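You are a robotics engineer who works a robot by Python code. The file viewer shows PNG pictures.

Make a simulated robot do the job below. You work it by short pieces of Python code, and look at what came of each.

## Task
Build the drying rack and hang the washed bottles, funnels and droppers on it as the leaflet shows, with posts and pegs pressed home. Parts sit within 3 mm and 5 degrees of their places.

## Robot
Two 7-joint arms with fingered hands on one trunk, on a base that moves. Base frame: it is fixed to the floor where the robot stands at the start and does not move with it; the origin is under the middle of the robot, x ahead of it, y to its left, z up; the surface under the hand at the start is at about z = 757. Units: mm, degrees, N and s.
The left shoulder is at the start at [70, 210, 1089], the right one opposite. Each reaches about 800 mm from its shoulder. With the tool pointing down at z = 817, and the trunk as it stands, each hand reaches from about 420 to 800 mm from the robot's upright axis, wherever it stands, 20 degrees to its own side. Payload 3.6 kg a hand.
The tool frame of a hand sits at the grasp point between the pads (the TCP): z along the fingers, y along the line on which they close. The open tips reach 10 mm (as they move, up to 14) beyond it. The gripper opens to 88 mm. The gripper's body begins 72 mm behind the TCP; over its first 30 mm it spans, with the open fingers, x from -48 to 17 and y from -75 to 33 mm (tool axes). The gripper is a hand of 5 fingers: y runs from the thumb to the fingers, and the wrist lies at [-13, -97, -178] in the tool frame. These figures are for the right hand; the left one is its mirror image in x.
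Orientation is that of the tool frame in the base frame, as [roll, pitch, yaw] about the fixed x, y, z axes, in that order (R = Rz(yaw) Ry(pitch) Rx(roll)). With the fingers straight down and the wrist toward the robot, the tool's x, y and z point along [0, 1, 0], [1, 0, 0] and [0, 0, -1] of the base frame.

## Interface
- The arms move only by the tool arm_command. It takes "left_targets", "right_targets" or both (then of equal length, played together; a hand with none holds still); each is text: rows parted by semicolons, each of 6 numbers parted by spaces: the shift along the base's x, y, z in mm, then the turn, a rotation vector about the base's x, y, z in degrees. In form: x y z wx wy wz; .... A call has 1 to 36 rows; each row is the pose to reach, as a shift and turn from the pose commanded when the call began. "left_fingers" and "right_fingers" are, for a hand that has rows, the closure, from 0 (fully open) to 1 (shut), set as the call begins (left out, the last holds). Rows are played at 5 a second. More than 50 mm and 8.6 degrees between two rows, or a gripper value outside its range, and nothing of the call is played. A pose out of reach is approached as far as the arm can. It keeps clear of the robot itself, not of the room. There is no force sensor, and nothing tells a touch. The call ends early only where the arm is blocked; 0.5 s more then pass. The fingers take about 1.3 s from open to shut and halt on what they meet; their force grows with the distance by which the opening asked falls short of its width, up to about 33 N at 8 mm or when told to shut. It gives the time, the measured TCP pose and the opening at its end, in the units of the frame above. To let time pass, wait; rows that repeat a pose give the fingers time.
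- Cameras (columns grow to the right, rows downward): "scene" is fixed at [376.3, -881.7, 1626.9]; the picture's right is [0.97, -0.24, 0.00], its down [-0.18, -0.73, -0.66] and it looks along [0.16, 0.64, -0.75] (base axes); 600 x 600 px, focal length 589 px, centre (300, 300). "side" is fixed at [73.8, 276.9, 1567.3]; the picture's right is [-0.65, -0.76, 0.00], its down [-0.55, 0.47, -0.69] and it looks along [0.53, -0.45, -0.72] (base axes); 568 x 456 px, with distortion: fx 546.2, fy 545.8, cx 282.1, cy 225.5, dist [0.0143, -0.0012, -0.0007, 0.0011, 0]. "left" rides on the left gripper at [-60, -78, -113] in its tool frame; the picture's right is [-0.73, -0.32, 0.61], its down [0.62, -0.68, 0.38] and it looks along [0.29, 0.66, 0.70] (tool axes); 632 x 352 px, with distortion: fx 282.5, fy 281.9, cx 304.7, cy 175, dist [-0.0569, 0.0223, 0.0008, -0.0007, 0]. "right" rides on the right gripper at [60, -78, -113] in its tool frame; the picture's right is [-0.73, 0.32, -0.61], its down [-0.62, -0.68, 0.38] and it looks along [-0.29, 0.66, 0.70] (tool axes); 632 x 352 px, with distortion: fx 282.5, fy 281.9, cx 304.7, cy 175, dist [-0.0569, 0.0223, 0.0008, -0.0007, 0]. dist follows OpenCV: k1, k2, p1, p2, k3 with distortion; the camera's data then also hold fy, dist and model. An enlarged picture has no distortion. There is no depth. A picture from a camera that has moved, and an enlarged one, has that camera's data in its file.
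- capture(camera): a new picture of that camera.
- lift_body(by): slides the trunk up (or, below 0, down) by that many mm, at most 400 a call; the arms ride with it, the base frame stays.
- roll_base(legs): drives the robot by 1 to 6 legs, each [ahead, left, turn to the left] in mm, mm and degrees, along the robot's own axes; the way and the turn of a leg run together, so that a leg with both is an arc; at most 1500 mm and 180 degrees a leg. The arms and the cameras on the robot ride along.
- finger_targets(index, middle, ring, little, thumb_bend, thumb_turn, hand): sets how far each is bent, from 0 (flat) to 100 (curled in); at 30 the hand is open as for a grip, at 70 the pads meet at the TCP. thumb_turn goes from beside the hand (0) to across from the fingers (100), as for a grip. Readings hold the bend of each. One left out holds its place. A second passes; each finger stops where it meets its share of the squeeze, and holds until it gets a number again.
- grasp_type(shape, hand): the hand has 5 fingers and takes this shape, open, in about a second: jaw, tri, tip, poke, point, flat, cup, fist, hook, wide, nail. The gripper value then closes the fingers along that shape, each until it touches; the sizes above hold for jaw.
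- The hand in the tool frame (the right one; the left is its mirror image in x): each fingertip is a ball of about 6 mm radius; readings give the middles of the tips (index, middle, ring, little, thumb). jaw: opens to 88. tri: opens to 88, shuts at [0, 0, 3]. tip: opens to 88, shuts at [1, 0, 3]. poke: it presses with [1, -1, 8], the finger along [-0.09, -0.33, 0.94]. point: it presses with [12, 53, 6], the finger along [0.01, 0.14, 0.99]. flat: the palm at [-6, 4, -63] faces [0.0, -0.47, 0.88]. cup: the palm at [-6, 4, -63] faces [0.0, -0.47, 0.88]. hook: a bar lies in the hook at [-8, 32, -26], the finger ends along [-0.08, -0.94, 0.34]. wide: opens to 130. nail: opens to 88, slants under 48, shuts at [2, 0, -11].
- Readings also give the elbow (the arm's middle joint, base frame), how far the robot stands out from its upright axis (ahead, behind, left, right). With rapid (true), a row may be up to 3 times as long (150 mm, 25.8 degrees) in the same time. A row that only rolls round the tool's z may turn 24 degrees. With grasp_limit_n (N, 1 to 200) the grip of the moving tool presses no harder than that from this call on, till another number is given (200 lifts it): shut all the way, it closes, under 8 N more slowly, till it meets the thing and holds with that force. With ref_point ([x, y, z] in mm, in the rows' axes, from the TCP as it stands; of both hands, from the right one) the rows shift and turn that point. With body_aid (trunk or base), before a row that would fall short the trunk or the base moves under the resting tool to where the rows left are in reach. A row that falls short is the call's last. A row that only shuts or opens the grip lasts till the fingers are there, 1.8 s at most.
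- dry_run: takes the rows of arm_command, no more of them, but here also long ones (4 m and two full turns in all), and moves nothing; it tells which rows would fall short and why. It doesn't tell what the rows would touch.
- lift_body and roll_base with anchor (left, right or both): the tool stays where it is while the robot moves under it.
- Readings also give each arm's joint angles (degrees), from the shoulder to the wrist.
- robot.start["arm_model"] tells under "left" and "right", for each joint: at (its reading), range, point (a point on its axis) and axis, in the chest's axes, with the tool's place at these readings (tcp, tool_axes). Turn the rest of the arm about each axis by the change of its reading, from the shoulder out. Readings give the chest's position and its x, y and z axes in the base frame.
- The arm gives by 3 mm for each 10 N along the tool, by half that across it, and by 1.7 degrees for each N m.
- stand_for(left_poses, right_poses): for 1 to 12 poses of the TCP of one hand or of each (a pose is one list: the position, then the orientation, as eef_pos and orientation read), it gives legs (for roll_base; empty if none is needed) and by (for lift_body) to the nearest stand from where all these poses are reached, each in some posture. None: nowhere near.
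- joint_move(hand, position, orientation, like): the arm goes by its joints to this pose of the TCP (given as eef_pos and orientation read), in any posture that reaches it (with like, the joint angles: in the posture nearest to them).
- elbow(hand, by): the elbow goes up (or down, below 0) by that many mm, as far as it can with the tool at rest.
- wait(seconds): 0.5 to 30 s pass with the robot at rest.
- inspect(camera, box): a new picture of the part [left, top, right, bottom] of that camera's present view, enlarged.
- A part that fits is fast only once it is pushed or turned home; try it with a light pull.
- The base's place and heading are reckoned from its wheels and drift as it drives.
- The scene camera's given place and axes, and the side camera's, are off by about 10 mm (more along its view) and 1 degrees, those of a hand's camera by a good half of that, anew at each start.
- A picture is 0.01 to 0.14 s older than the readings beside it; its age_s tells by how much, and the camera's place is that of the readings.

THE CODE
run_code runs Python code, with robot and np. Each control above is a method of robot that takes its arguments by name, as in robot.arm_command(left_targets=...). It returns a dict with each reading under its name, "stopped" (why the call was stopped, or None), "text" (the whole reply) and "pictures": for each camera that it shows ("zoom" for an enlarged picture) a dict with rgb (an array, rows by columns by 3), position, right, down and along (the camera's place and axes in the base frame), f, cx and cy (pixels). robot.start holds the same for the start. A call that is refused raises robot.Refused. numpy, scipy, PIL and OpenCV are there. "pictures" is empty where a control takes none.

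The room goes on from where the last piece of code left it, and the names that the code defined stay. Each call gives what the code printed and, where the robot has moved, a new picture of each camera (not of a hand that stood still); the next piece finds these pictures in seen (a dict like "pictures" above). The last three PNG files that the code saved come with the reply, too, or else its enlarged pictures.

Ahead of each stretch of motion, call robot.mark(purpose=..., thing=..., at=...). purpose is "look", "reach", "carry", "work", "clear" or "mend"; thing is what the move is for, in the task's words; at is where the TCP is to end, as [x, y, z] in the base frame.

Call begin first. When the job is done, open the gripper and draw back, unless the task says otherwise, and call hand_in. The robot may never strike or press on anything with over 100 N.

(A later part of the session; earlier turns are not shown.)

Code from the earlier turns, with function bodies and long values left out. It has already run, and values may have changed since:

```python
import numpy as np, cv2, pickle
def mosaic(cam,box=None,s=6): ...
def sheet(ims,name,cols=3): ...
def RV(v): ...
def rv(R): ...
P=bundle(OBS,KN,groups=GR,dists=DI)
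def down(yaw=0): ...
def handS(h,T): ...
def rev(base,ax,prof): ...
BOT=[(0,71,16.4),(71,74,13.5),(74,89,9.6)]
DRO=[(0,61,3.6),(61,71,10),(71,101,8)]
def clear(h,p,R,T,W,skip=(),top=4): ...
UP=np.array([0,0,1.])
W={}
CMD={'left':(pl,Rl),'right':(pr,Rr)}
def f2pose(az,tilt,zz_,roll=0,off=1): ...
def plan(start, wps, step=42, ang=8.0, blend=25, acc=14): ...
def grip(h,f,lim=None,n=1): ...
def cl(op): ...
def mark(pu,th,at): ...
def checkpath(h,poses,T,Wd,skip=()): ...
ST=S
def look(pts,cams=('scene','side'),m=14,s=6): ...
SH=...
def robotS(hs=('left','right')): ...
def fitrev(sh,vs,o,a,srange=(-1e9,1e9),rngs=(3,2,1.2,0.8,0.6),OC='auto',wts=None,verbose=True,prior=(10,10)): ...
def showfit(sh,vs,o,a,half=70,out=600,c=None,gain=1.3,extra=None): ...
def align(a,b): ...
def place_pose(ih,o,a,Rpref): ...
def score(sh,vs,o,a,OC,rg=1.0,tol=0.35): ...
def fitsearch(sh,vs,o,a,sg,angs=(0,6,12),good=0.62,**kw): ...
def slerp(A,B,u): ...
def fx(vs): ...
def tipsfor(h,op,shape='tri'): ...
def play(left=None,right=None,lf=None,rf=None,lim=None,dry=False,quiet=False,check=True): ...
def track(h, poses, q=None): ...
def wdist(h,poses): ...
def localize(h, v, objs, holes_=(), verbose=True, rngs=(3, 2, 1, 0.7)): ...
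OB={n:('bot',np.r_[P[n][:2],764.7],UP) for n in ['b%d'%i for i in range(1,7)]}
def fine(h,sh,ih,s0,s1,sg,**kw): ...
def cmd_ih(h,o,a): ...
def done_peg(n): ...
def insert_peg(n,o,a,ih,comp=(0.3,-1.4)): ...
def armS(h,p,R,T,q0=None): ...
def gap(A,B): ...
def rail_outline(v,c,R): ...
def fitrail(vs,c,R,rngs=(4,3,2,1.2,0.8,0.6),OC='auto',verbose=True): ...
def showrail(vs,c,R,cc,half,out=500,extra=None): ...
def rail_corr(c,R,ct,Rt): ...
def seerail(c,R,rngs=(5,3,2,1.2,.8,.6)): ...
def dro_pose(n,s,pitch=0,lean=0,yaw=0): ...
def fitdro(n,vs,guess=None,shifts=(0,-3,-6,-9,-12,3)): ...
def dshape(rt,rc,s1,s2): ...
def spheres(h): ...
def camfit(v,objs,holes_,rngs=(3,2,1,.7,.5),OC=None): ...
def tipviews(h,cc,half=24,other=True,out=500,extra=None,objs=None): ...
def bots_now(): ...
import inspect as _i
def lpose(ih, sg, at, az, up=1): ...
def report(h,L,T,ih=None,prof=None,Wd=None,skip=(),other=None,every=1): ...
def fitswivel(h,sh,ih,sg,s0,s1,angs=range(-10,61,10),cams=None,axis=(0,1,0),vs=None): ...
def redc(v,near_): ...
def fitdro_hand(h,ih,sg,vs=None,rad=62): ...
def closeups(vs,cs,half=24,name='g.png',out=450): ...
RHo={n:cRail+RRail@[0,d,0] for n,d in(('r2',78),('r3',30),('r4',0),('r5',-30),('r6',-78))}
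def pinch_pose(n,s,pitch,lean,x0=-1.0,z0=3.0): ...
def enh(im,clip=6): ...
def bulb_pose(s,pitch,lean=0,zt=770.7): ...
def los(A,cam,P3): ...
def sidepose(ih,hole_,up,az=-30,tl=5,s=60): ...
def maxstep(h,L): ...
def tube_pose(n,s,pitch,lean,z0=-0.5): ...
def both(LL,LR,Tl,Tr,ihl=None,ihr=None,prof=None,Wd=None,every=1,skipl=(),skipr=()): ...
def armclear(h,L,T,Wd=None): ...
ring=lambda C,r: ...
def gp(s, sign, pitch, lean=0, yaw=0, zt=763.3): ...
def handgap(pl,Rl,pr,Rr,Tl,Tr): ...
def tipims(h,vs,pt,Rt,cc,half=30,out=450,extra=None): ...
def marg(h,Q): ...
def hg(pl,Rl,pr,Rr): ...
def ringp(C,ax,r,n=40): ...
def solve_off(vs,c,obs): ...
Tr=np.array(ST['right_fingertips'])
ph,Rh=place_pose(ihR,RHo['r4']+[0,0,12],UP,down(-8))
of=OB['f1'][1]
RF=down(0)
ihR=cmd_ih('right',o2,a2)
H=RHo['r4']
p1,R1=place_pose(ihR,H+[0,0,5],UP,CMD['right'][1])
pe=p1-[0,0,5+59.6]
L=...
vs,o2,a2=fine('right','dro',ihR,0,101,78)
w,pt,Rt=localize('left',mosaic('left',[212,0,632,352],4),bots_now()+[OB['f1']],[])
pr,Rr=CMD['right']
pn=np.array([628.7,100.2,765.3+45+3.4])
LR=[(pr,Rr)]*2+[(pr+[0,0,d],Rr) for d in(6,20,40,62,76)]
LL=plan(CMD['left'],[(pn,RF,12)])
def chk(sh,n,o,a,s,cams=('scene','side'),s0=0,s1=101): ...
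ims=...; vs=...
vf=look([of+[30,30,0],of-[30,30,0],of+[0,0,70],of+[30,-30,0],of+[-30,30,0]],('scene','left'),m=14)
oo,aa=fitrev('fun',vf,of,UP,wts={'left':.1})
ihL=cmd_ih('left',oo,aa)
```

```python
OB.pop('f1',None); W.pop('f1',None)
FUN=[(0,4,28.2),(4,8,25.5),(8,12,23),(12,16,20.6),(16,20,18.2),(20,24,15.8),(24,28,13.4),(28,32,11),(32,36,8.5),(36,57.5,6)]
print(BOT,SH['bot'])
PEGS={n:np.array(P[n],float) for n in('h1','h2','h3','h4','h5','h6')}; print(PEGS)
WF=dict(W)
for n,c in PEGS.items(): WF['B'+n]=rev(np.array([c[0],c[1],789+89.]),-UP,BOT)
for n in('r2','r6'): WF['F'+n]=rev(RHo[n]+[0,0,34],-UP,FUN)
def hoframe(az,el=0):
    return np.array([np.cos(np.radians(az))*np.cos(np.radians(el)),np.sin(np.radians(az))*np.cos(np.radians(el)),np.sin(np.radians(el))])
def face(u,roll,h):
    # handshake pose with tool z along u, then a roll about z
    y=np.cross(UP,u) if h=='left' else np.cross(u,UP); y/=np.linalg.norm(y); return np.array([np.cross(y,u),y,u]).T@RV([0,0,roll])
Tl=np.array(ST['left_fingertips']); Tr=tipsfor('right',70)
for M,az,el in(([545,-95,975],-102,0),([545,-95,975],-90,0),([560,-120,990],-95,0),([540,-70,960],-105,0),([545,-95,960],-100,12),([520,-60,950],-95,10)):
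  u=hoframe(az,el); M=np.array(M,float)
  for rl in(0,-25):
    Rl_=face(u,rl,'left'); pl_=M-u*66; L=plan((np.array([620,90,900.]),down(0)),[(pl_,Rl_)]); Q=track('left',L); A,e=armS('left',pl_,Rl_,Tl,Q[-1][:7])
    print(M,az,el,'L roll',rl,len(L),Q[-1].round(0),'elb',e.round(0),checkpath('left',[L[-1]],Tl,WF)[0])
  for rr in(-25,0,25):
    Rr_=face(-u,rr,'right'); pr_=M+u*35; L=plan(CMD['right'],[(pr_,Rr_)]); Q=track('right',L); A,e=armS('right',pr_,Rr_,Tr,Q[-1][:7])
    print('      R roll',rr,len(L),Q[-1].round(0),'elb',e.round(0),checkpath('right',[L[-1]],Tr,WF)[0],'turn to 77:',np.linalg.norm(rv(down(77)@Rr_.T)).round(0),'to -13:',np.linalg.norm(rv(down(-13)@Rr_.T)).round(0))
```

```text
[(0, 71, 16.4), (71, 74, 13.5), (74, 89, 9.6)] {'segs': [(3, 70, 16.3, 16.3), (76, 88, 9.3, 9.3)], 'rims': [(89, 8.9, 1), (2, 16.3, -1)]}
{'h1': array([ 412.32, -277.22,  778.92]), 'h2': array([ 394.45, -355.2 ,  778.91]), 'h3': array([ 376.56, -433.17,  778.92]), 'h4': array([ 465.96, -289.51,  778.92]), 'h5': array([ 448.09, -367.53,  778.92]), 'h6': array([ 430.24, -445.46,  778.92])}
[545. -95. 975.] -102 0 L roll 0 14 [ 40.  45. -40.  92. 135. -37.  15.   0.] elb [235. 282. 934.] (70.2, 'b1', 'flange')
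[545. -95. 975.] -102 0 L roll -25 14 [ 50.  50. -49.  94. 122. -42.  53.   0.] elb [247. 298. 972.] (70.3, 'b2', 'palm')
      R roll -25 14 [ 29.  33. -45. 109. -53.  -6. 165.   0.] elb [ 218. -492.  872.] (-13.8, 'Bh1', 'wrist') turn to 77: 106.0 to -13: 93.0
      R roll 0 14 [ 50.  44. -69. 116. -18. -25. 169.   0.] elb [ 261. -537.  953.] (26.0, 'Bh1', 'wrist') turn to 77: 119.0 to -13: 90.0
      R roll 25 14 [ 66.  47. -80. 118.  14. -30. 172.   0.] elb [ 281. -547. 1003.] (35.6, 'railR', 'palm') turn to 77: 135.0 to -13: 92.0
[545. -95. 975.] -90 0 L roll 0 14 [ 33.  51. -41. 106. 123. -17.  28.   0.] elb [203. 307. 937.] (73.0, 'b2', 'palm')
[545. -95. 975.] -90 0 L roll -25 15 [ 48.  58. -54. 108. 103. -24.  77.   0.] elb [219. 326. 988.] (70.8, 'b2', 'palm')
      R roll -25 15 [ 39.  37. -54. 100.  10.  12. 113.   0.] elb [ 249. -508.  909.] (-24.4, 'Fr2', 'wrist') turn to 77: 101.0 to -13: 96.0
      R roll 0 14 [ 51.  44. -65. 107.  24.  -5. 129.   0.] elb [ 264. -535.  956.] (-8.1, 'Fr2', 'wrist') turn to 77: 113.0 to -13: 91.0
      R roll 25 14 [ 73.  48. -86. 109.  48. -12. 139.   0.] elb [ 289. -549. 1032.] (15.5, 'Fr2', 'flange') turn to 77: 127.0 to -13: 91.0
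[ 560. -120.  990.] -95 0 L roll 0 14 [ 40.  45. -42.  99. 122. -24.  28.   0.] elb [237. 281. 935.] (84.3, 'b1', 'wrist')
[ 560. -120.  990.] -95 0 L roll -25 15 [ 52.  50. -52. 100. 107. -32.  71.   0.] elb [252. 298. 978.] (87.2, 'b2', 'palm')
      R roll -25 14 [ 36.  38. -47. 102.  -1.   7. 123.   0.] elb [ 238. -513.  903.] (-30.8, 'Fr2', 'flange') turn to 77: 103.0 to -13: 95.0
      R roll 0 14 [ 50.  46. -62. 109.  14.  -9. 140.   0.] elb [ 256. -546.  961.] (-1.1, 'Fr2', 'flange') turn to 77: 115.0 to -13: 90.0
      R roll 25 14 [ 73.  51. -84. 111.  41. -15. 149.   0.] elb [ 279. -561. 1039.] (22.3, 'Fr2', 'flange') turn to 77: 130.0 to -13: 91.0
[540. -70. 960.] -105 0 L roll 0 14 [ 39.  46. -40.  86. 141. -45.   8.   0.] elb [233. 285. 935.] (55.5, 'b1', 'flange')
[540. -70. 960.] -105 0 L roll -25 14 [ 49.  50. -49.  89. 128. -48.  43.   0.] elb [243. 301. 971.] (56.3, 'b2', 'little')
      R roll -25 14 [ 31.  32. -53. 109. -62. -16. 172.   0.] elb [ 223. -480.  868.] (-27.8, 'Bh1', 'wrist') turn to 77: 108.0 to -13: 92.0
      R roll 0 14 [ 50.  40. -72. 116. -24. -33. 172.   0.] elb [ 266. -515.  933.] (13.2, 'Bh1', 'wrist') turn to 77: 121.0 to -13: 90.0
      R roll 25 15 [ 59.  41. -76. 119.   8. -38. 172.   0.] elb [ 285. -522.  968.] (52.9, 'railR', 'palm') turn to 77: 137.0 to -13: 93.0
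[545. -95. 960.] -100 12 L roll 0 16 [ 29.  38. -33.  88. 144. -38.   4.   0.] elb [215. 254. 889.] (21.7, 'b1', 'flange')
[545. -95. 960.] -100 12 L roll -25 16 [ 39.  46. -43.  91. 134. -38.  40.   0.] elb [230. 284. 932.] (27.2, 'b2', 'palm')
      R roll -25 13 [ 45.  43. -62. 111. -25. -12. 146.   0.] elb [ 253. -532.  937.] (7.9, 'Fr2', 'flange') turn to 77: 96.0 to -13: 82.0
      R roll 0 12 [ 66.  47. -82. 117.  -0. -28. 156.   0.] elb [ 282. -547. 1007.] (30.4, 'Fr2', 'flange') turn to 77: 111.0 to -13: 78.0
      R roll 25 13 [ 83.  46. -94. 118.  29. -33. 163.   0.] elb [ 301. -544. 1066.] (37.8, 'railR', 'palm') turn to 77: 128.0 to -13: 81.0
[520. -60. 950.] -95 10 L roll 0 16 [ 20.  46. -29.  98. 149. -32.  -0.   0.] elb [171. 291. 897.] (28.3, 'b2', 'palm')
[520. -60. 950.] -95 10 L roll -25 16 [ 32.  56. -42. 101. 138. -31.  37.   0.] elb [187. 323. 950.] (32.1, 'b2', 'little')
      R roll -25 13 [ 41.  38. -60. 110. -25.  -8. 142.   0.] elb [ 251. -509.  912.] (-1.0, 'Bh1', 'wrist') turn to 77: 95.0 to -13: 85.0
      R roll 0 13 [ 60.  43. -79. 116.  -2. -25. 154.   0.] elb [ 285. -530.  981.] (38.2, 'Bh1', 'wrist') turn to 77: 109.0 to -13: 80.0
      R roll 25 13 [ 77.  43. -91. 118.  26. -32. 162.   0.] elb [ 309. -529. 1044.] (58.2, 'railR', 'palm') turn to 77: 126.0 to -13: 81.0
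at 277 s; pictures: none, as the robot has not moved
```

```python
M=np.array([535,-80,975.]); uH=hoframe(-95,12); RHL=face(uH,-12,'left'); RHR=face(-uH,0,'right')
pl,Rl=CMD['left']; pr,Rr=CMD['right']
pH,RH=place_pose(ihL,M+uH*5,-uH,RHL)
pre=(M+uH*(3+24),RHR)
LL=plan(CMD['left'],[(pl+[0,0,15],Rl,12),(pl+[-4,-4,105],Rl,38),(pH+[15,25,-5],slerp(Rl,RH,0.8)),(pH,RH)],ang=7.8)
LR=plan(CMD['right'],[(np.array([525,-230,1025.]),slerp(Rr,RHR,0.55)),(pre[0]+uH*30,RHR),pre],ang=7.8); LR=[CMD['right']]*max(0,len(LL)-len(LR)+2)+LR
ok=both(LL,LR,Tl,Tr,ihl=ihL,prof=FUN,every=2)
for i in range(len(LL)-5,len(LR)):
    l=LL[min(i,len(LL)-1)]; print(i,checkpath('right',[LR[i]],Tr,{'fun':rev(l[0]+l[1]@ihL[0],l[1]@ihL[1],FUN)})[0])
print(armclear('right',LR,Tr),armclear('left',LL,Tl),track('left',LL)[-1].round(0),track('right',LR)[-1].round(0))
```

```text
0 L[629. 100. 823.] (25.6, 'b1', 'thumb') R[ 505. -381. 1006.] (57.5, 'd3R', 'thumbtip') gap 375.7 elbL y279 objL (8.3, 'tray')
 2 L[627.  99. 863.] (38.5, 'b1', 'thumbtip') R[ 505. -381. 1006.] (57.5, 'd3R', 'thumbtip') gap 357.3 elbL y283 objL (21.4, 'b1')
 4 L[621.  91. 921.] (70.7, 'b1', 'thumbtip') R[ 505. -381. 1006.] (57.5, 'd3R', 'thumbtip') gap 338.0 elbL y288 objL (31.4, 'b1')
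 6 L[608.  70. 929.] (73.4, 'b2', 'thumbtip') R[ 505. -381. 1006.] (57.5, 'd3R', 'thumbtip') gap 344.8 elbL y301 objL (30.8, 'b2')
 8 L[594.  50. 937.] (75.3, 'b2', 'middletip') R[ 506. -374. 1007.] (58.5, 'd3R', 'thumbtip') gap 354.2 elbL y312 objL (31.7, 'b2')
10 L[581.  29. 945.] (78.8, 'b2', 'middletip') R[ 511. -333. 1012.] (61.8, 'd1R', 'middletip') gap 345.7 elbL y320 objL (43.5, 'b3')
12 L[567.   9. 953.] (74.8, 'b2', 'little') R[ 519. -275. 1019.] (81.6, 'd1R', 'little') gap 268.7 elbL y323 objL (54.3, 'b3')
14 L[554. -12. 961.] (68.5, 'b2', 'little') R[ 525. -221. 1021.] (95.3, 'd1R', 'little') gap 196.4 elbL y319 objL (80.8, 'b3')
16 L[543. -30. 965.] (52.6, 'b2', 'palm') R[ 528. -177. 1004.] (74.4, 'PA', 'little') gap 135.1 elbL y301 objL (97.8, 'b4')
18 L[538. -37. 966.] (48.6, 'b2', 'palm') R[ 530. -135.  987.] (53.4, 'PA', 'palm') gap 87.1 elbL y289 objL (99, '')
20 L[538. -37. 966.] (48.6, 'b2', 'palm') R[ 533. -106.  981.] (60.1, 'railR', 'palm') gap 59.6 elbL y289 objL (99, '')
steps (np.float64(36.9), np.float64(7.8)) (np.float64(29.0), np.float64(7.79)) ik 0.1 0.2 wd 422.0 344.0
21 rows; ['every row is in reach']
14 (99, '', '')
15 (99, '', '')
16 (92.4, 'fun', 'indextip')
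17 (65.7, 'fun', 'indextip')
18 (43.5, 'fun', 'indextip')
19 (24.0, 'fun', 'indextip')
20 (16.4, 'fun', 'indextip')
(70.9, 'd1R', 18) (88.0, 'b1', 18) [ 29.  47. -37. 102. 133. -24.  30.   0.] [ 67.  45. -80. 116.   9. -24. 148.   0.]
at 277 s; pictures: scene, side
```

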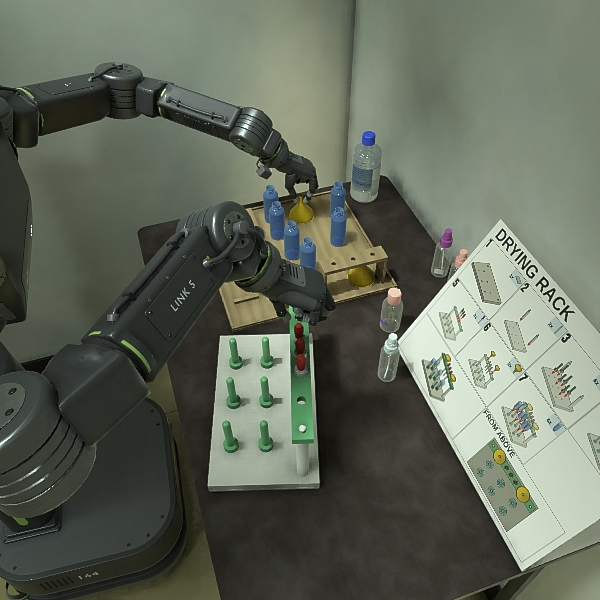

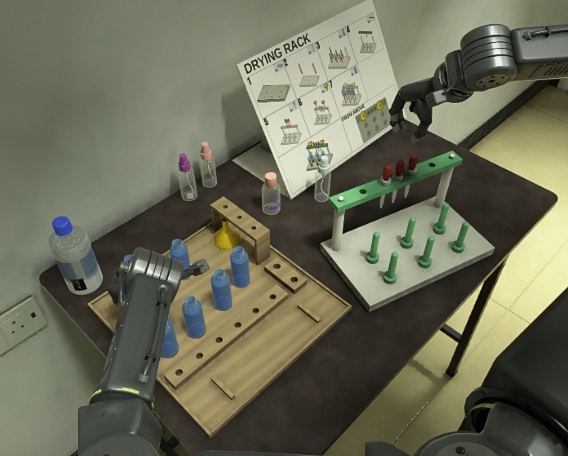

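```python
mark('carry','funnel',pH)
play(left=LL,right=LR,rf=cl(72))
print(ST['left_fingertips'],ST['left_bend'],ST['right_fingertips'],ST['stands out'])
SH['fun0']=SH['fun']; SH['fun']={'segs':[(37,57.5,6,5.2),(6,32,24.3,8.3)],'rims':[(0.5,28.2,-1),(57.5,5.2,1)]}
o,a=CMD['left'][0]+CMD['left'][1]@ihL[0],CMD['left'][1]@ihL[1]
vs=look([o+d for d in 30*np.r_[np.eye(3),-np.eye(3)]]+[o+a*58],('scene','side','left','right'),m=12)
o2,a2=fitsearch('fun',vs,o,a,45,wts={'left':.1,'right':.1}); print(o2-o,a2,a,cmd_ih('left',o2,a2))
sheet(showfit('fun',vs,o2,a2,half=48,out=700),'fit.png',cols=2)
```

```text
t=281.4 stopped: None []
  left [539.1 -35.5 966.2] [ -44.1   72.8 -139.6] err [ 0.61  1.39 -0.07] [0.05 0.01 0.13] open 5.8 q [29, 47, -36, 103, 132, -24, 31] elb [196, 289, 913]
  right [ 533.5 -105.7  981.2] [-178.9  -78.    84. ] err [0.8  0.61 0.59] [0.02 0.23 0.08] open 70.2 q [66, 44, -79, 116, 11, -25, 146] elb [290, -534, 1005]
[[-7.7, 6.9, 2.4], [6.9, 7.2, 2.6], [20.8, -4.5, -54.5], [31.1, -6.7, -57.7], [0.0, -10.3, 2.1]] [70.0, 68.0, 100.0, 100.0, 67.0, 100.0] [[7.3, 43.0, 2.6], [-7.8, 41.8, 2.9], [-20.6, -6.4, -46.6], [-31.4, -7.0, -52.3], [-0.3, -42.9, 2.4]] [592.0, 267.0, 502.0, 470.0]
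fit o [533.98 -85.83 974.4 ] a [0.0934, 0.9825, -0.161] tilt 80.73 sd [0.06 0.05 0.06 0.13 0.13] {'scene': (83, 0.82), 'side': (112, 0.74), 'left': (96, 0.68), 'right': (32, 0.19)}
 score 0.76
[-0.59 -0.96 -1.63] [ 0.09  0.98 -0.16] [ 0.09  0.97 -0.21] (array([ 2.64, -0.25, 49.75]), array([-0.06,  0.01, -1.  ]))
at 281 s; pictures: scene, right, left, side, fit.png
```

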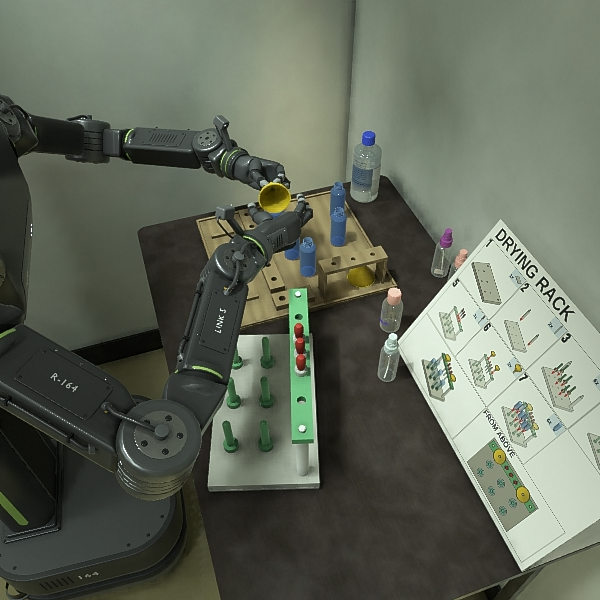

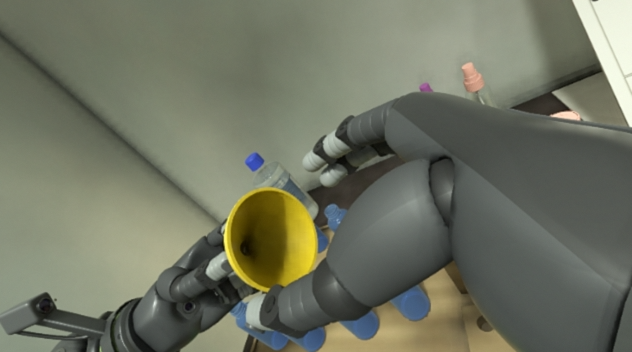

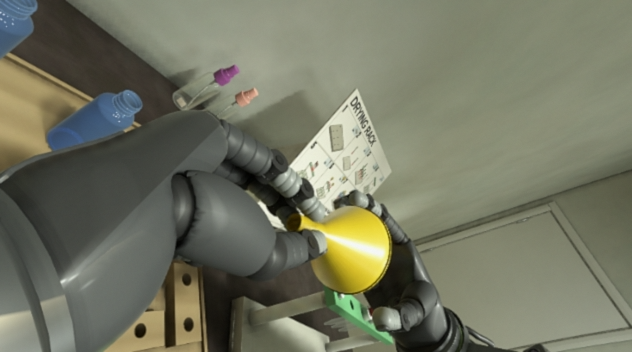

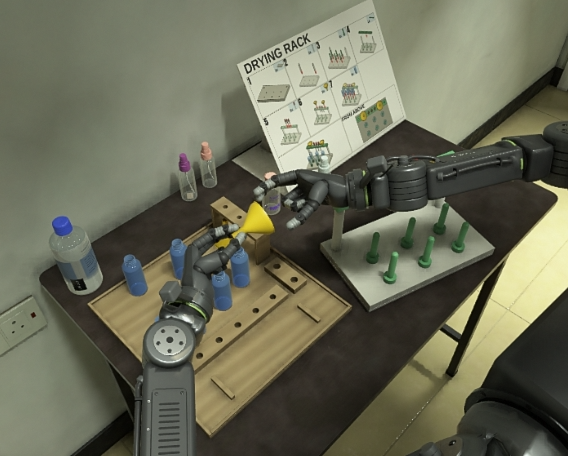

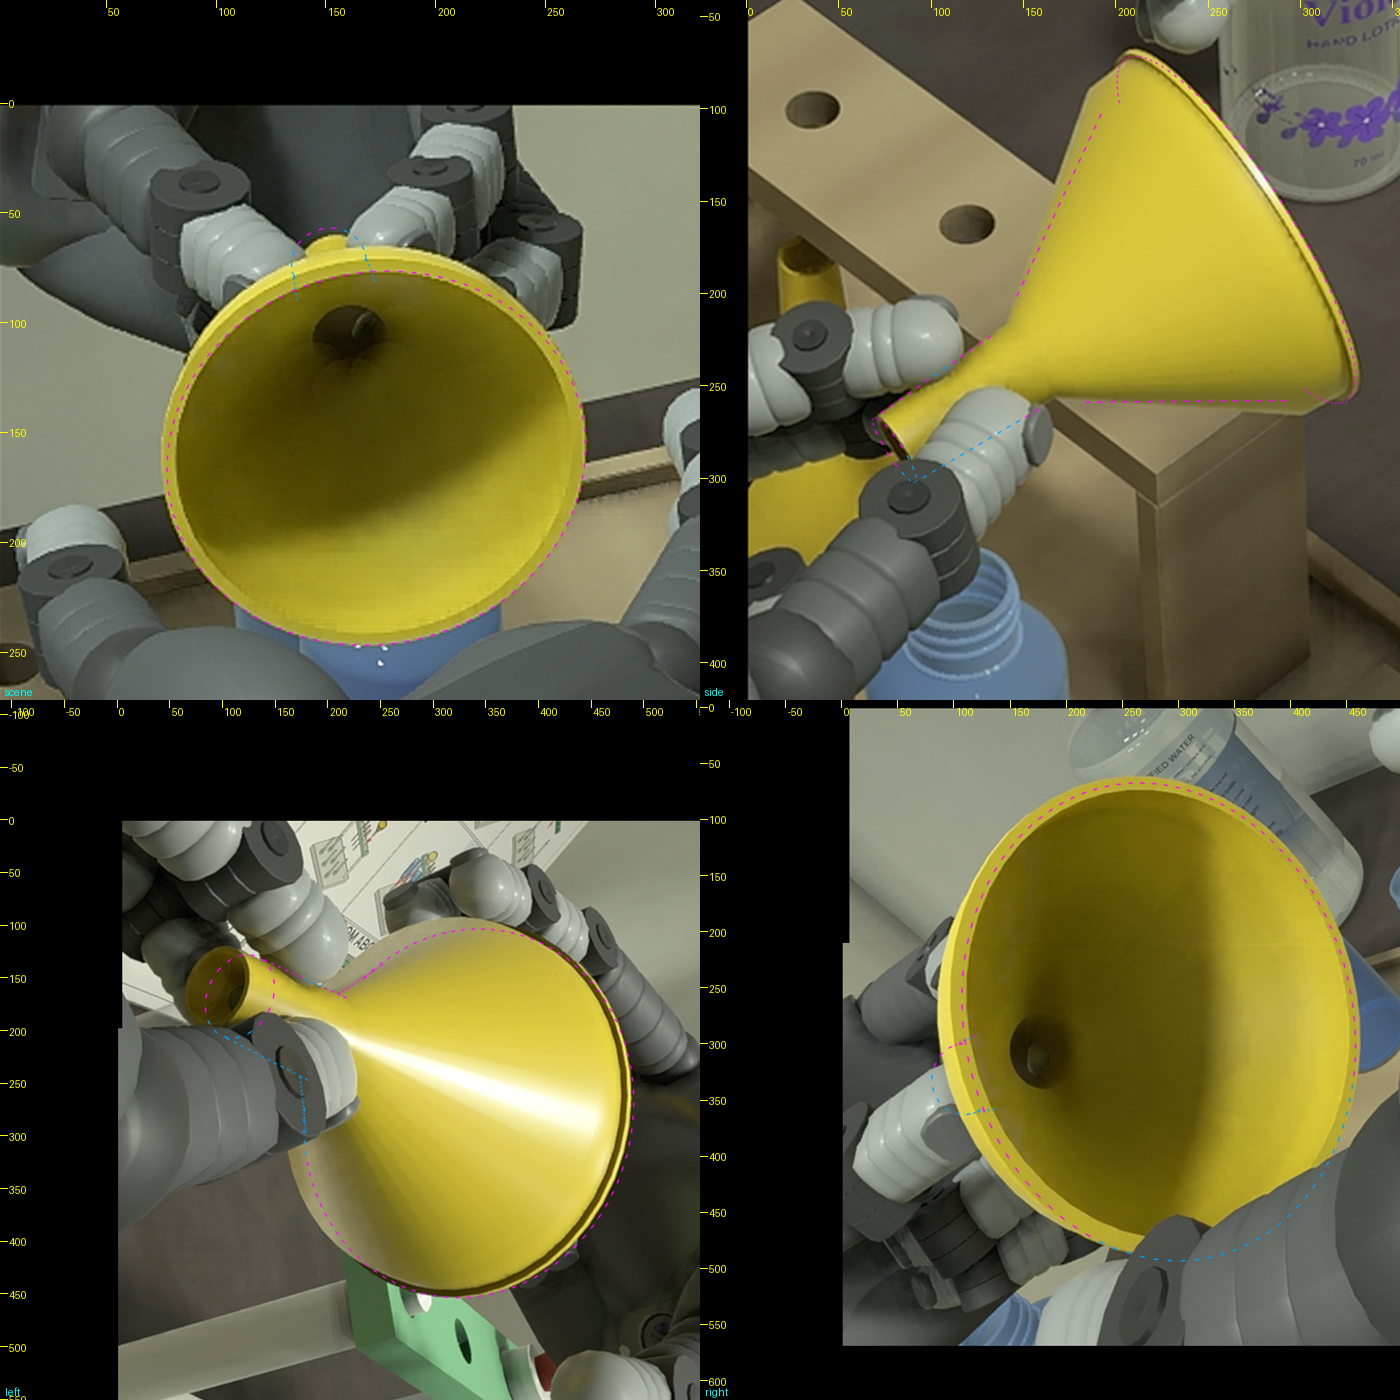

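```python
best=None
for r9 in(24.6,25.2,25.8,26.4):
  for r32 in(8.0,8.6,9.2):
    SH['fun']={'segs':[(37,57,6,5.2),(9,32,r9,r32)],'rims':[(0.5,28.3,-1),(57.5,5.2,1)]}
    oo,aa=fitrev('fun',fx(vs),o2,a2,verbose=False,rngs=(2,1,.7,.5)); s=score('fun',fx(vs),oo,aa,robotS())
    if best is None or s>best[0]: best=(s,r9,r32,oo,aa)
print(best); s,r9,r32,o2,a2=best; SH['fun']={'segs':[(37,57,6,5.2),(9,32,r9,r32)],'rims':[(0.5,28.3,-1),(57.5,5.2,1)]}
FUN=[(0,8,28.3),(8,12,26),(12,16,23),(16,20,20.2),(20,24,17.2),(24,28,14.4),(28,32,11.5),(32,36,8.6),(36,57.5,6)]
def tipoff(h,vs):
    # seen minus commanded fingertip positions (fixed cameras), for a look
    return tipims(h,fx(vs),*CMD[h],CMD[h][0],55,600)
pr,Rr=CMD['right']; Rg=align(Rr[:,2],a2)@Rr; pg=o2+a2*3.5-Rg@[0,0,3]
print(pg,Rr.T@(pg-pr))
v2=look([pr+Rr@[0,50,0],pr-Rr@[0,50,0],o2+a2*20],m=20)
sheet(tipoff('right',v2)+showfit('fun',fx(vs),o2,a2,half=48,out=600),'fit.png',cols=2)
```

```text
(np.float64(0.8304347826086956), 25.8, 8.6, array([533.51, -86.42, 975.99]), array([ 0.12,  0.97, -0.21]))
[533.57 -85.93 975.89] [-0.39 -0.91 20.91]
at 281 s; pictures: fit.png
```

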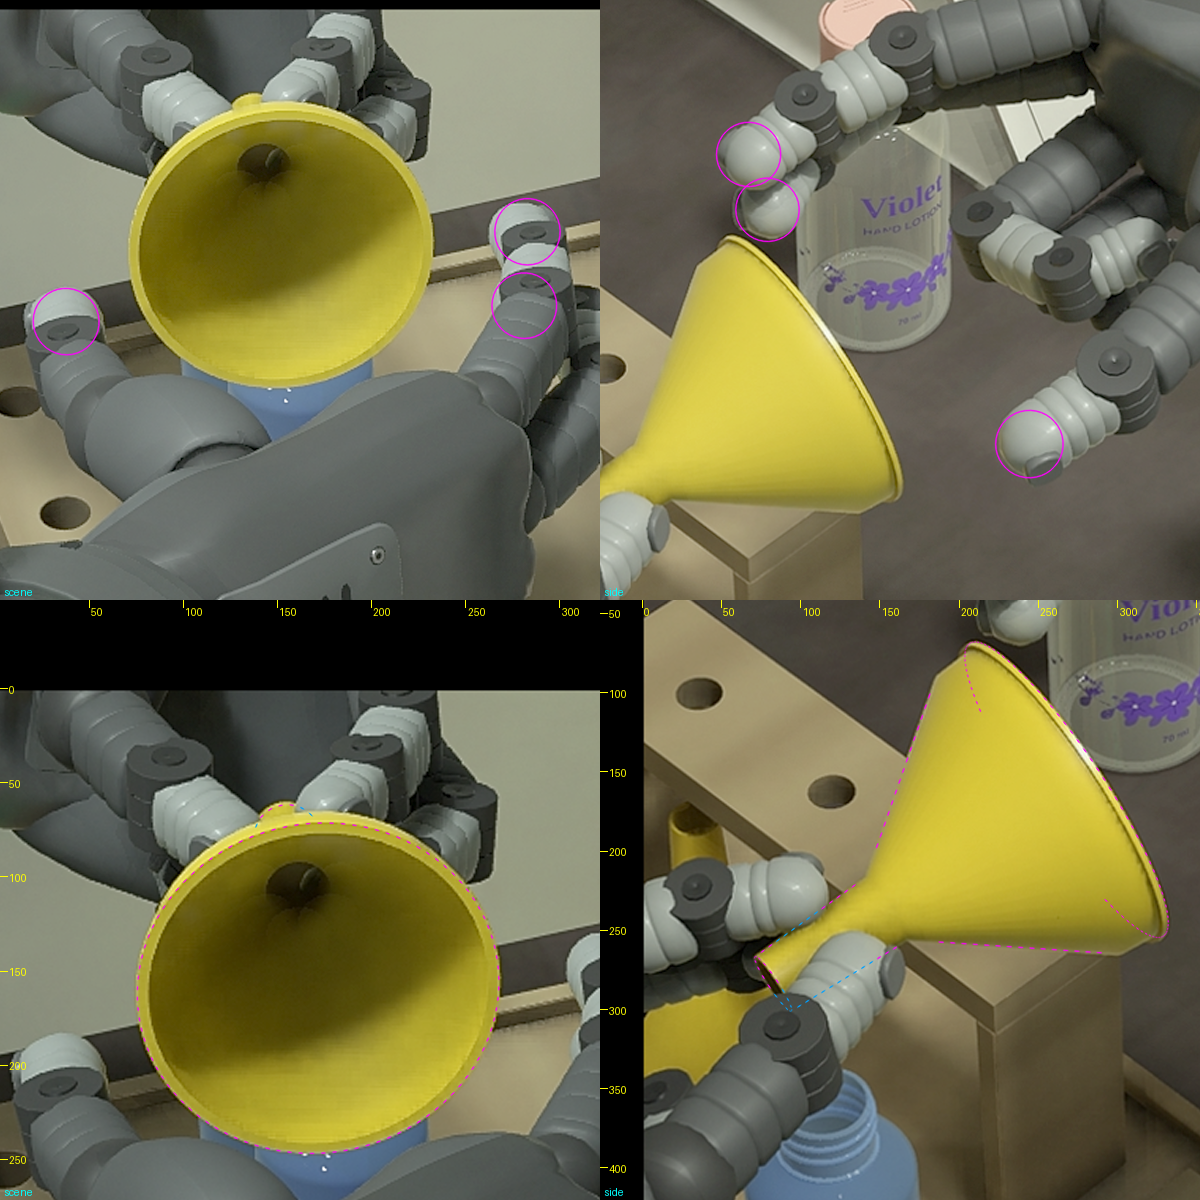

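```python
pg=pg+a2*0.5
mark('reach','funnel',pg)
play(right=[(pr+(pg-pr)*t,slerp(Rr,Rg,t)) for t in(.4,.8,1)],rf=cl(64))
grip('right',1.0,lim=4)
print(ST['right_fingertips'],ST['right_bend'],ST['left_bend'])
vs=look([o2+d for d in 38*np.r_[np.eye(3),-np.eye(3)]]+[o2+a2*58],('scene','side'),m=12)
o2,a2=fitrev('fun',vs,o2,a2,rngs=(2,1,.7,.5)); ihR=cmd_ih('right',o2,a2); print(ihR)
sheet(showfit('fun',vs,o2,a2,half=52,out=600),'fit.png',cols=2)
```

```text
t=282.5 stopped: None []
  right [533.8 -84.4 976. ] [179.1 -78.   84.4] err [0.18 1.05 0.22] [0.08 0.17 0.23] open 63.4 q [64, 40, -77, 115, 8, -29, 146] elb [300, -517, 992]
t=283.9 stopped: None []
  right [533.7 -84.6 976.2] [179.1 -78.   84.4] err [0.08 0.85 0.42] [0.08 0.17 0.23] open 50.7 q [64, 40, -77, 115, 8, -29, 146] elb [300, -517, 992]
[[7.8, 29.7, 2.6], [-7.4, 31.2, 2.8], [-20.6, -5.9, -51.0], [-29.7, -6.3, -54.5], [0.2, -31.7, 3.6]] [47.0, 48.0, 98.0, 99.0, 47.0, 100.0] [69.0, 68.0, 100.0, 100.0, 68.0, 100.0]
fit o [534.11 -86.37 976.9 ] a [0.1057, 0.9674, -0.2303] tilt 76.69 sd [0.06 0.05 0.06 0.11 0.11] {'scene': (51, 0.92), 'side': (93, 0.95)}
(array([ 0.9 ,  0.6 , -1.07]), array([-0.02, -0.01,  1.  ]))
at 284 s; pictures: scene, right, side, fit.png
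```

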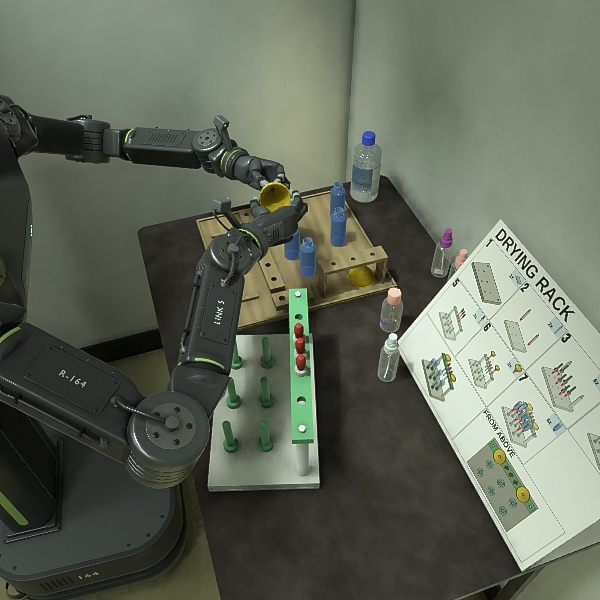

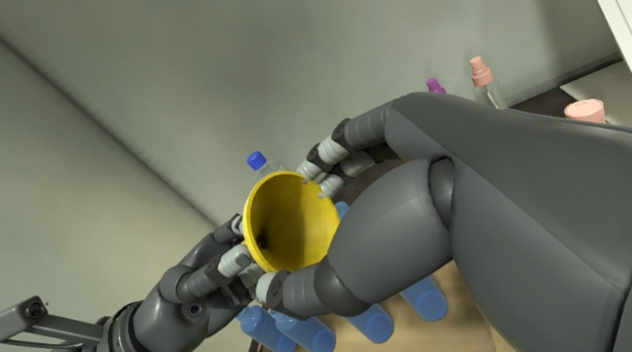

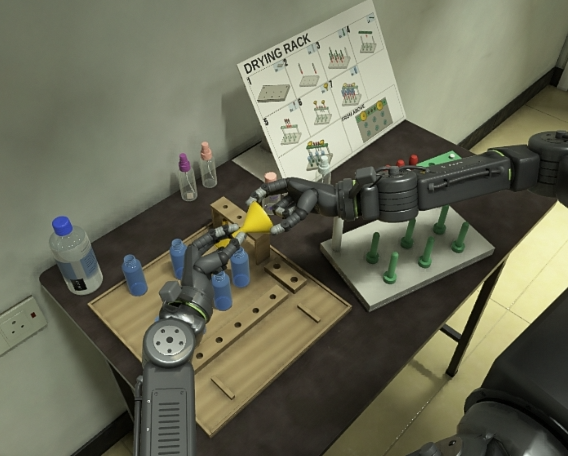

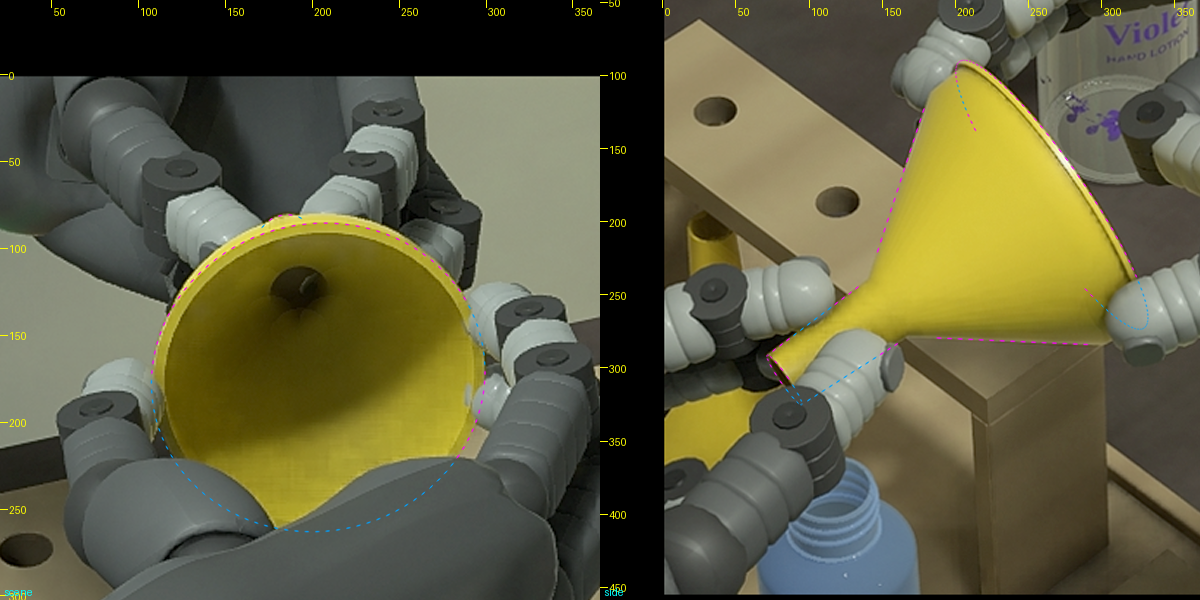

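```python
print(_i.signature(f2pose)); o2f=OB['f2'][1]; W['f2']=rev(o2f,UP,FUN); ch=np.array(ST['chest position'])
def fpose(az,tilt,z,roll=0):
    zz=np.array([np.sin(np.radians(tilt))*np.cos(np.radians(az)),np.sin(np.radians(tilt))*np.sin(np.radians(az)),-np.cos(np.radians(tilt))])
    y=np.array([-np.sin(np.radians(az)),np.cos(np.radians(az)),0]); R=np.array([np.cross(y,zz),y,zz]).T@RV([0,0,roll])
    return np.array([o2f[0],o2f[1],z])-R@[0,0,3],R
T18=tipsfor('left',18); res=[]
for az in(-90,-80,-70,-60,-50,-40,-30,-20):
  for tilt in(30,40,50,60):
    for z in(806,809):
      for roll in(-10,0,10):
        p,R=fpose(az,tilt,z,roll); c=clear('left',p,R,T18,W,skip=('f2',))[:2]; res.append((c[0][0],az,tilt,z,roll,c,wdist('left',[(p,R)])[0]))
res.sort(key=lambda x:-x[0])
for x in res[:16]: print(x[1:])
```

```text
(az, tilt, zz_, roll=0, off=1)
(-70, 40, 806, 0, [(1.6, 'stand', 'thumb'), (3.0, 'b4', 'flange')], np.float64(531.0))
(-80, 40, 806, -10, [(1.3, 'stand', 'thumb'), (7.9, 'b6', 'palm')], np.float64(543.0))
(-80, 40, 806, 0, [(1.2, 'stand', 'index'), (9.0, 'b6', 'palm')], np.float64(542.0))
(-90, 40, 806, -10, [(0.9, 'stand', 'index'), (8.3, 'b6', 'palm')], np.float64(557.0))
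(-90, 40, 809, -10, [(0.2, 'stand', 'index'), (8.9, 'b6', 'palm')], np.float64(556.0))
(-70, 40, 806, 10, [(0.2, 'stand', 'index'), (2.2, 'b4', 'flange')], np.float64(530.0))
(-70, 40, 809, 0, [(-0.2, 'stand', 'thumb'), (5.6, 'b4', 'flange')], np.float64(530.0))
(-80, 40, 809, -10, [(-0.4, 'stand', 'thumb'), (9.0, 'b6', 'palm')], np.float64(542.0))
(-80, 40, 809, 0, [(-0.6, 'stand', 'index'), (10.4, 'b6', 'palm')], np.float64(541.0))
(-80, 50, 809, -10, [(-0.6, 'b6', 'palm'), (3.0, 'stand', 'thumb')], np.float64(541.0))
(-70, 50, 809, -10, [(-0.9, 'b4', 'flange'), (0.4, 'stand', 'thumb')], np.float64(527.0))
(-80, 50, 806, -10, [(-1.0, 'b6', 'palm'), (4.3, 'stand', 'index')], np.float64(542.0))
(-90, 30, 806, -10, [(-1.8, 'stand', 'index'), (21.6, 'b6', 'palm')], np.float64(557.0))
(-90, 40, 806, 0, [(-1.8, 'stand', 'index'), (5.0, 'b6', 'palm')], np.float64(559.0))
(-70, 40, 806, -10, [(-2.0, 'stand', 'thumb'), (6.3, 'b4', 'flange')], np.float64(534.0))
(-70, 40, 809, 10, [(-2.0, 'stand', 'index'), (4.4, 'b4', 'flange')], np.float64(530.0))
at 284 s; pictures: none, as the robot has not moved
```

```python
res=[]
for az in(-86,-82,-78,-74):
  for tilt in(42,44,46,48):
    for z in(806,807.5):
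      for roll in(-8,-4,0):
        p,R=fpose(az,tilt,z,roll); c=clear('left',p,R,tipsfor('left',17),W,skip=('f2',))[:3]; res.append((min(c[0][0],min([x[0] for x in c if x[1]!='stand']+[99])-2),az,tilt,z,roll,c))
res.sort(key=lambda x:-x[0])
for x in res[:6]: print(x[1:])
_,az,tilt,z,roll,_=res[0]; pF,RF=fpose(az,tilt,z,roll); print(clear('left',pF,RF,tipsfor('left',17),{'f2':W['f2']}),clear('left',pF,RF,tipsfor('left',6),{'f2':W['f2']}))
ihF=(RF.T@(o2f-pF),RF.T@UP); print(ihF)
Tl=tipsfor('left',6); start=(pF+[-8,45,110],RF)
for el in(12,0,-10):
  u=hoframe(-95,el)
  for rl in range(-180,180,30):
    R0=align(RF@ihF[1],-u)@RF; R=RV(u*rl)@R0; p=M+u*5-R@ihF[0]
    L=plan(start,[(p,R)]); Q=track('left',L); A,e=armS('left',p,R,Tl,Q[-1][:7])
    if Q[:,7].max()<1 and marg('left',Q[-1]).min()>3:
        print(el,rl,len(L),Q[-1,:7].round(0),e.round(0),checkpath('left',L,Tl,W)[0],R[:,2].round(2),R[:,1].round(2),gap(A,armS('right',M+u*3,face(-u,0,'right'),tipsfor('right',64))[0]))
```

```text
(-78, 42, 806, -4, [(3.7, 'stand', 'thumb'), (6.1, 'b6', 'palm'), (11.1, 'b4', 'flange')])
(-74, 42, 806, 0, [(3.6, 'stand', 'index'), (5.8, 'b4', 'flange'), (6.6, 'b6', 'palm')])
(-82, 42, 806, -8, [(3.5, 'stand', 'index'), (5.9, 'b6', 'palm'), (16.5, 'b4', 'flange')])
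(-78, 42, 807.5, -4, [(3.0, 'stand', 'thumb'), (6.8, 'b6', 'palm'), (12.1, 'b4', 'flange')])
(-74, 44, 807.5, 0, [(3.0, 'stand', 'index'), (5.0, 'b6', 'palm'), (5.7, 'b4', 'flange')])
(-82, 42, 806, -4, [(2.9, 'stand', 'index'), (6.3, 'b6', 'palm'), (16.4, 'b4', 'flange')])
[(-1.5, 'f2', 'middletip')] [(-4.6, 'f2', 'middletip')]
(array([27.37,  1.91, 33.47]), array([-0.67, -0.05, -0.74]))
12 -30 16 [ 18.  43. -34. 117.  49. -11. 160.] [168. 276. 878.] (38.1, 'b3', 'little') [ 0.43 -0.67  0.6 ] [ 0.62 -0.26 -0.74] 34.4
12 0 16 [  8.  16. -16. 101. 138. -25.  32.] [141. 157. 806.] (19.8, 'b3', 'palm') [ 0.14 -0.61  0.78] [ 0.93 -0.2  -0.32] 30.4
12 30 16 [ 18.   5. -11.  76. 156. -57.  -9.] [191. 101. 813.] (-31.7, 'pegholder', 'wrist') [-0.2  -0.58  0.79] [ 0.98 -0.1   0.18] 26.5
0 0 14 [ 12.  27. -21. 105. 130. -19.  40.] [155. 210. 829.] (36.6, 'b3', 'palm') [ 0.13 -0.76  0.64] [ 0.93 -0.13 -0.34] 30.4
0 30 15 [ 19.  14. -16.  82. 153. -51.  -7.] [196. 148. 823.] (-5.2, 'pegholder', 'wrist') [-0.21 -0.73  0.65] [ 0.98 -0.13  0.17] 26.5
-10 0 13 [ 62.  57. -89. 109.  83.  28. 111.] [ 240.  321. 1006.] (49.8, 'b2', 'palm') [ 0.12 -0.86  0.5 ] [ 0.94 -0.07 -0.34] 30.4
-10 30 14 [ 22.  22. -20.  86. 151. -46.  -5.] [202. 187. 839.] (7.9, 'b1', 'wrist') [-0.22 -0.83  0.51] [ 0.97 -0.16  0.16] 26.5
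at 284 s; pictures: none, as the robot has not moved
```

```python
pF,RF=fpose(-78,42,807.8,-4)
pl,Rl=CMD['left']; pr,Rr=CMD['right']; Tr=np.array(ST['right_fingertips'])
ph,Rh=place_pose(ihR,RHo['r6']+[0,0,57.5+12],-UP,down(-10))
LR=[CMD['right']]*2+plan(CMD['right'],[(pr-Rr[:,2]*30,Rr,18),(np.array([545,-250,1035.]),slerp(Rr,Rh,0.6)),(ph+[22,40,45],Rh,42,20),(ph,Rh,22)],ang=7.8)
preF=pF+np.array([-5,22,16.])
LL=[CMD['left']]*7+plan(CMD['left'],[(pF+[-30,70,120],slerp(Rl,RF,0.9)),(pF+[-12,48,55],RF,30,15),(preF,RF,18)],ang=7.8)
Tl=tipsfor('left',22)
ok=both(LL,LR,Tl,Tr,ihr=ihR,prof=FUN,every=1)
print(armclear('right',LR,Tr),armclear('left',LL,Tl),track('left',LL)[-1].round(0))
```

```text
0 L[538. -37. 966.] (48.6, 'b2', 'palm') R[534. -85. 976.] (66.1, 'railR', 'flange') gap 32.5 elbL y289 objR (99, '')
 1 L[538. -37. 966.] (48.6, 'b2', 'palm') R[534. -85. 976.] (66.1, 'railR', 'flange') gap 32.5 elbL y289 objR (99, '')
 2 L[538. -37. 966.] (48.6, 'b2', 'palm') R[533. -95. 978.] (64.6, 'railR', 'flange') gap 41.5 elbL y289 objR (99, '')
 3 L[538. -37. 966.] (48.6, 'b2', 'palm') R[ 531. -111.  981.] (59.1, 'railR', 'palm') gap 57.3 elbL y289 objR (99, '')
 4 L[538. -37. 966.] (48.6, 'b2', 'palm') R[ 531. -125.  986.] (61.4, 'railR', 'palm') gap 71.6 elbL y289 objR (99, '')
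 5 L[538. -37. 966.] (48.6, 'b2', 'palm') R[ 533. -144.  994.] (67.8, 'PA', 'palm') gap 90.8 elbL y289 objR (99, '')
 6 L[538. -37. 966.] (48.6, 'b2', 'palm') R[ 536. -166. 1002.] (79.5, 'PA', 'little') gap 113.6 elbL y289 objR (94.8, 'railR')
 7 L[542. -37. 965.] (48.8, 'b2', 'palm') R[ 538. -189. 1011.] (88.2, 'PA', 'little') gap 137.1 elbL y291 objR (89.7, 'railR')
 8 L[552. -38. 963.] (50.3, 'b2', 'palm') R[ 541. -211. 1020.] (99, '', '') gap 161.2 elbL y296 objR (87.5, 'PA')
 9 L[566. -39. 958.] (54.3, 'b2', 'palm') R[ 543. -233. 1028.] (99, '', '') gap 186.5 elbL y302 objR (84.4, 'railR')
10 L[584. -40. 954.] (61.7, 'b2', 'palm') R[ 542. -260. 1033.] (99, '', '') gap 215.0 elbL y305 objR (71.5, 'PA')
11 L[601. -42. 949.] (67.4, 'b3', 'little') R[ 534. -299. 1031.] (88.6, 'd1R', 'thumbtip') gap 250.8 elbL y302 objR (66.3, 'PA')
12 L[618. -43. 944.] (74.2, 'b3', 'little') R[ 525. -339. 1027.] (71.8, 'd1R', 'thumbtip') gap 289.9 elbL y294 objR (30.0, 'd1R')
13 L[635. -44. 939.] (72.7, 'b6', 'little') R[ 516. -378. 1023.] (67.2, 'd3R', 'thumbtip') gap 330.6 elbL y283 objR (19.8, 'd3R')
14 L[652. -45. 934.] (69.0, 'b6', 'little') R[ 509. -409. 1019.] (63.1, 'd2R', 'thumbtip') gap 333.7 elbL y268 objR (15.4, 'd2R')
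15 L[666. -48. 926.] (62.2, 'b6', 'middletip') R[ 502. -425. 1009.] (55.4, 'd2R', 'thumbtip') gap 334.9 elbL y253 objR (6.4, 'd2R')
16 L[674. -55. 905.] (44.9, 'b6', 'little') R[ 495. -439.  995.] (48.3, 'd2R', 'thumbtip') gap 342.2 elbL y239 objR (15.2, 'd2R')
17 L[682. -64. 879.] (21.2, 'b6', 'little') R[ 488. -451.  981.] (42.7, 'd2R', 'indextip') gap 348.5 elbL y224 objR (17.9, 'railR')
18 L[686. -72. 861.] (5.5, 'b6', 'little') R[ 485. -457.  975.] (42.0, 'd2R', 'indextip') gap 349.6 elbL y211 objR (12.0, 'railR')
19 L[689. -81. 847.] (0.4, 'b6', 'little') R[ 485. -457.  975.] (42.0, 'd2R', 'indextip') gap 347.5 elbL y201 objR (12.0, 'railR')
20 L[691. -90. 833.] (-3.9, 'b6', 'little') R[ 485. -457.  975.] (42.0, 'd2R', 'indextip') gap 345.6 elbL y190 objR (12.0, 'railR')
21 L[692. -95. 826.] (-7.7, 'b6', 'palm') R[ 485. -457.  975.] (42.0, 'd2R', 'indextip') gap 345.0 elbL y185 objR (12.0, 'railR')
steps (np.float64(28.3), np.float64(7.41)) (np.float64(40.7), np.float64(7.56)) ik 0.1 0.1 wd 422.0 341.0
22 rows; ['every row is in reach']
(79.6, 'd1R', 3) (56.7, 'b3', 21) [ 74.  25. -89.  69.  53. -31.  91.   0.]
at 284 s; pictures: scene, side
```

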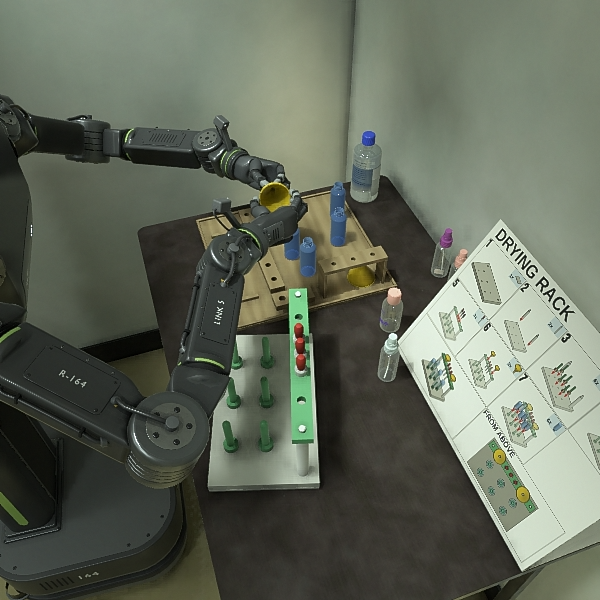

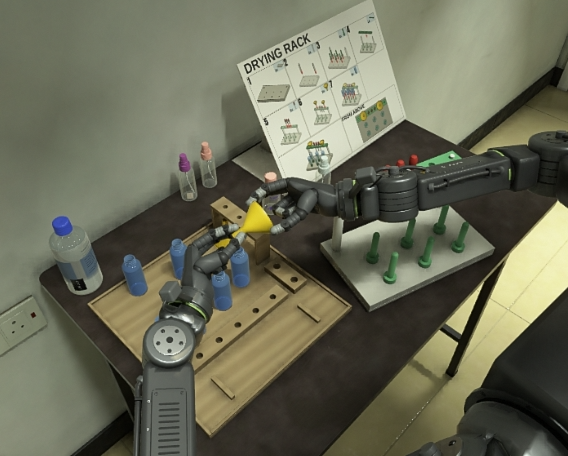

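```python
from scipy.optimize import minimize
Wn={k:v for k,v in W.items() if k in('stand','b3','b4','b5','b6','tray')}
HS=handS('left',tipsfor('left',17))[0]; HSc=handS('left',tipsfor('left',7))[0]
def sdW(Pts,Wd):
    d=np.full(len(Pts),1e3)
    for n,prims in Wd.items():
        for fn,args in prims: d=np.minimum(d,fn(Pts,*args))
    return d
t=np.linspace(0,2*np.pi,24,endpoint=False); prof=[(0,28.3),(7,27.3),(14,22),(21,17),(28,11.7),(35,6.3),(45,5.8),(57.5,5.2)]
FP=np.array([[r*np.cos(x),r*np.sin(x),s] for s,r in prof for x in t])+o2f
g0=np.array([o2f[0],o2f[1],807.8])
def var(x,dz):
    A=RV([0,0,x[2]])@RV(RF[:,1]*x[3])@RV(RF[:,2]*x[4]); d=np.array([x[0],x[1],dz]); return A,d
def cl2(x,dz,S=HS,obj=True):
    A,d=var(x,dz); p=g0+d+A@(pF-g0); R=A@RF; Pn=p+S[:,:3]@R.T
    cs=(sdW(Pn,{'s':W['stand']})-S[:,3]).min(); cb=(sdW(Pn,{k:W[k] for k in('b3','b4','b5','b6')})-S[:,3]).min()
    F=g0+d+(FP-g0)@A.T; co=sdW(F,{k:W[k] for k in('stand','b4','b6')}).min(); cf=F[:,2].min()-765
    return cs,cb,co,cf
x=np.zeros(5); path=[(0,x.copy())]
print(0,np.round(cl2(x,0),1))
for dz in(3,7,12,18,26,36,48,62,80):
    xp=x.copy(); pdz=path[-1][0]
    def cost(x):
        cs,cb,co,cf=cl2(x,dz); m=[cs+2,cb,co+1]; sm=-np.log(sum(np.exp(-np.array(m)/1.5)))*1.5
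        return -min(sm,16)+5*max(0,1+dz*0.2-cf)+0.25/(dz-pdz)*(((x-xp)*[.6,.35,.6,.6,.6])**2).sum()
    r=minimize(cost,xp+[0,2,0,0,0],method='Nelder-Mead',options={'maxfev':500,'initial_simplex':xp+np.r_[np.zeros((1,5)),4*np.eye(5)]}); x=r.x; path.append((dz,x.copy())); print(dz,x.round(1),np.round(cl2(x,dz),1))
```

```text
0 [2.8 6.9 3.4 0. ]
3 [-1.   5.9 -0.2  2.9 -0.6] [4.7 6.8 5.9 1.6]
7 [ 1.3 17.3 -2.8 11.   0.8] [9.2 8.6 7.5 2.4]
12 [ 3.8 29.1 -5.4 17.6  2. ] [15.9 17.2 16.9  5.5]
18 [ 3.8 29.5 -5.4 17.5  2. ] [14.4 21.1 17.3 11.5]
26 [ 3.8 29.6 -5.4 17.5  2. ] [14.1 23.6 18.8 19.5]
36 [ 3.8 29.6 -5.4 17.5  2. ] [15.1 27.  19.1 29.5]
48 [ 3.8 29.6 -5.4 17.5  2. ] [21.1 33.7 17.2 41.5]
62 [ 3.7 32.  -5.3 18.2  2. ] [33.2 43.2 15.  55.3]
80 [ 3.7 32.  -5.3 18.2  2. ] [48.9 58.5 15.6 73.3]
at 284 s; pictures: none, as the robot has not moved
```

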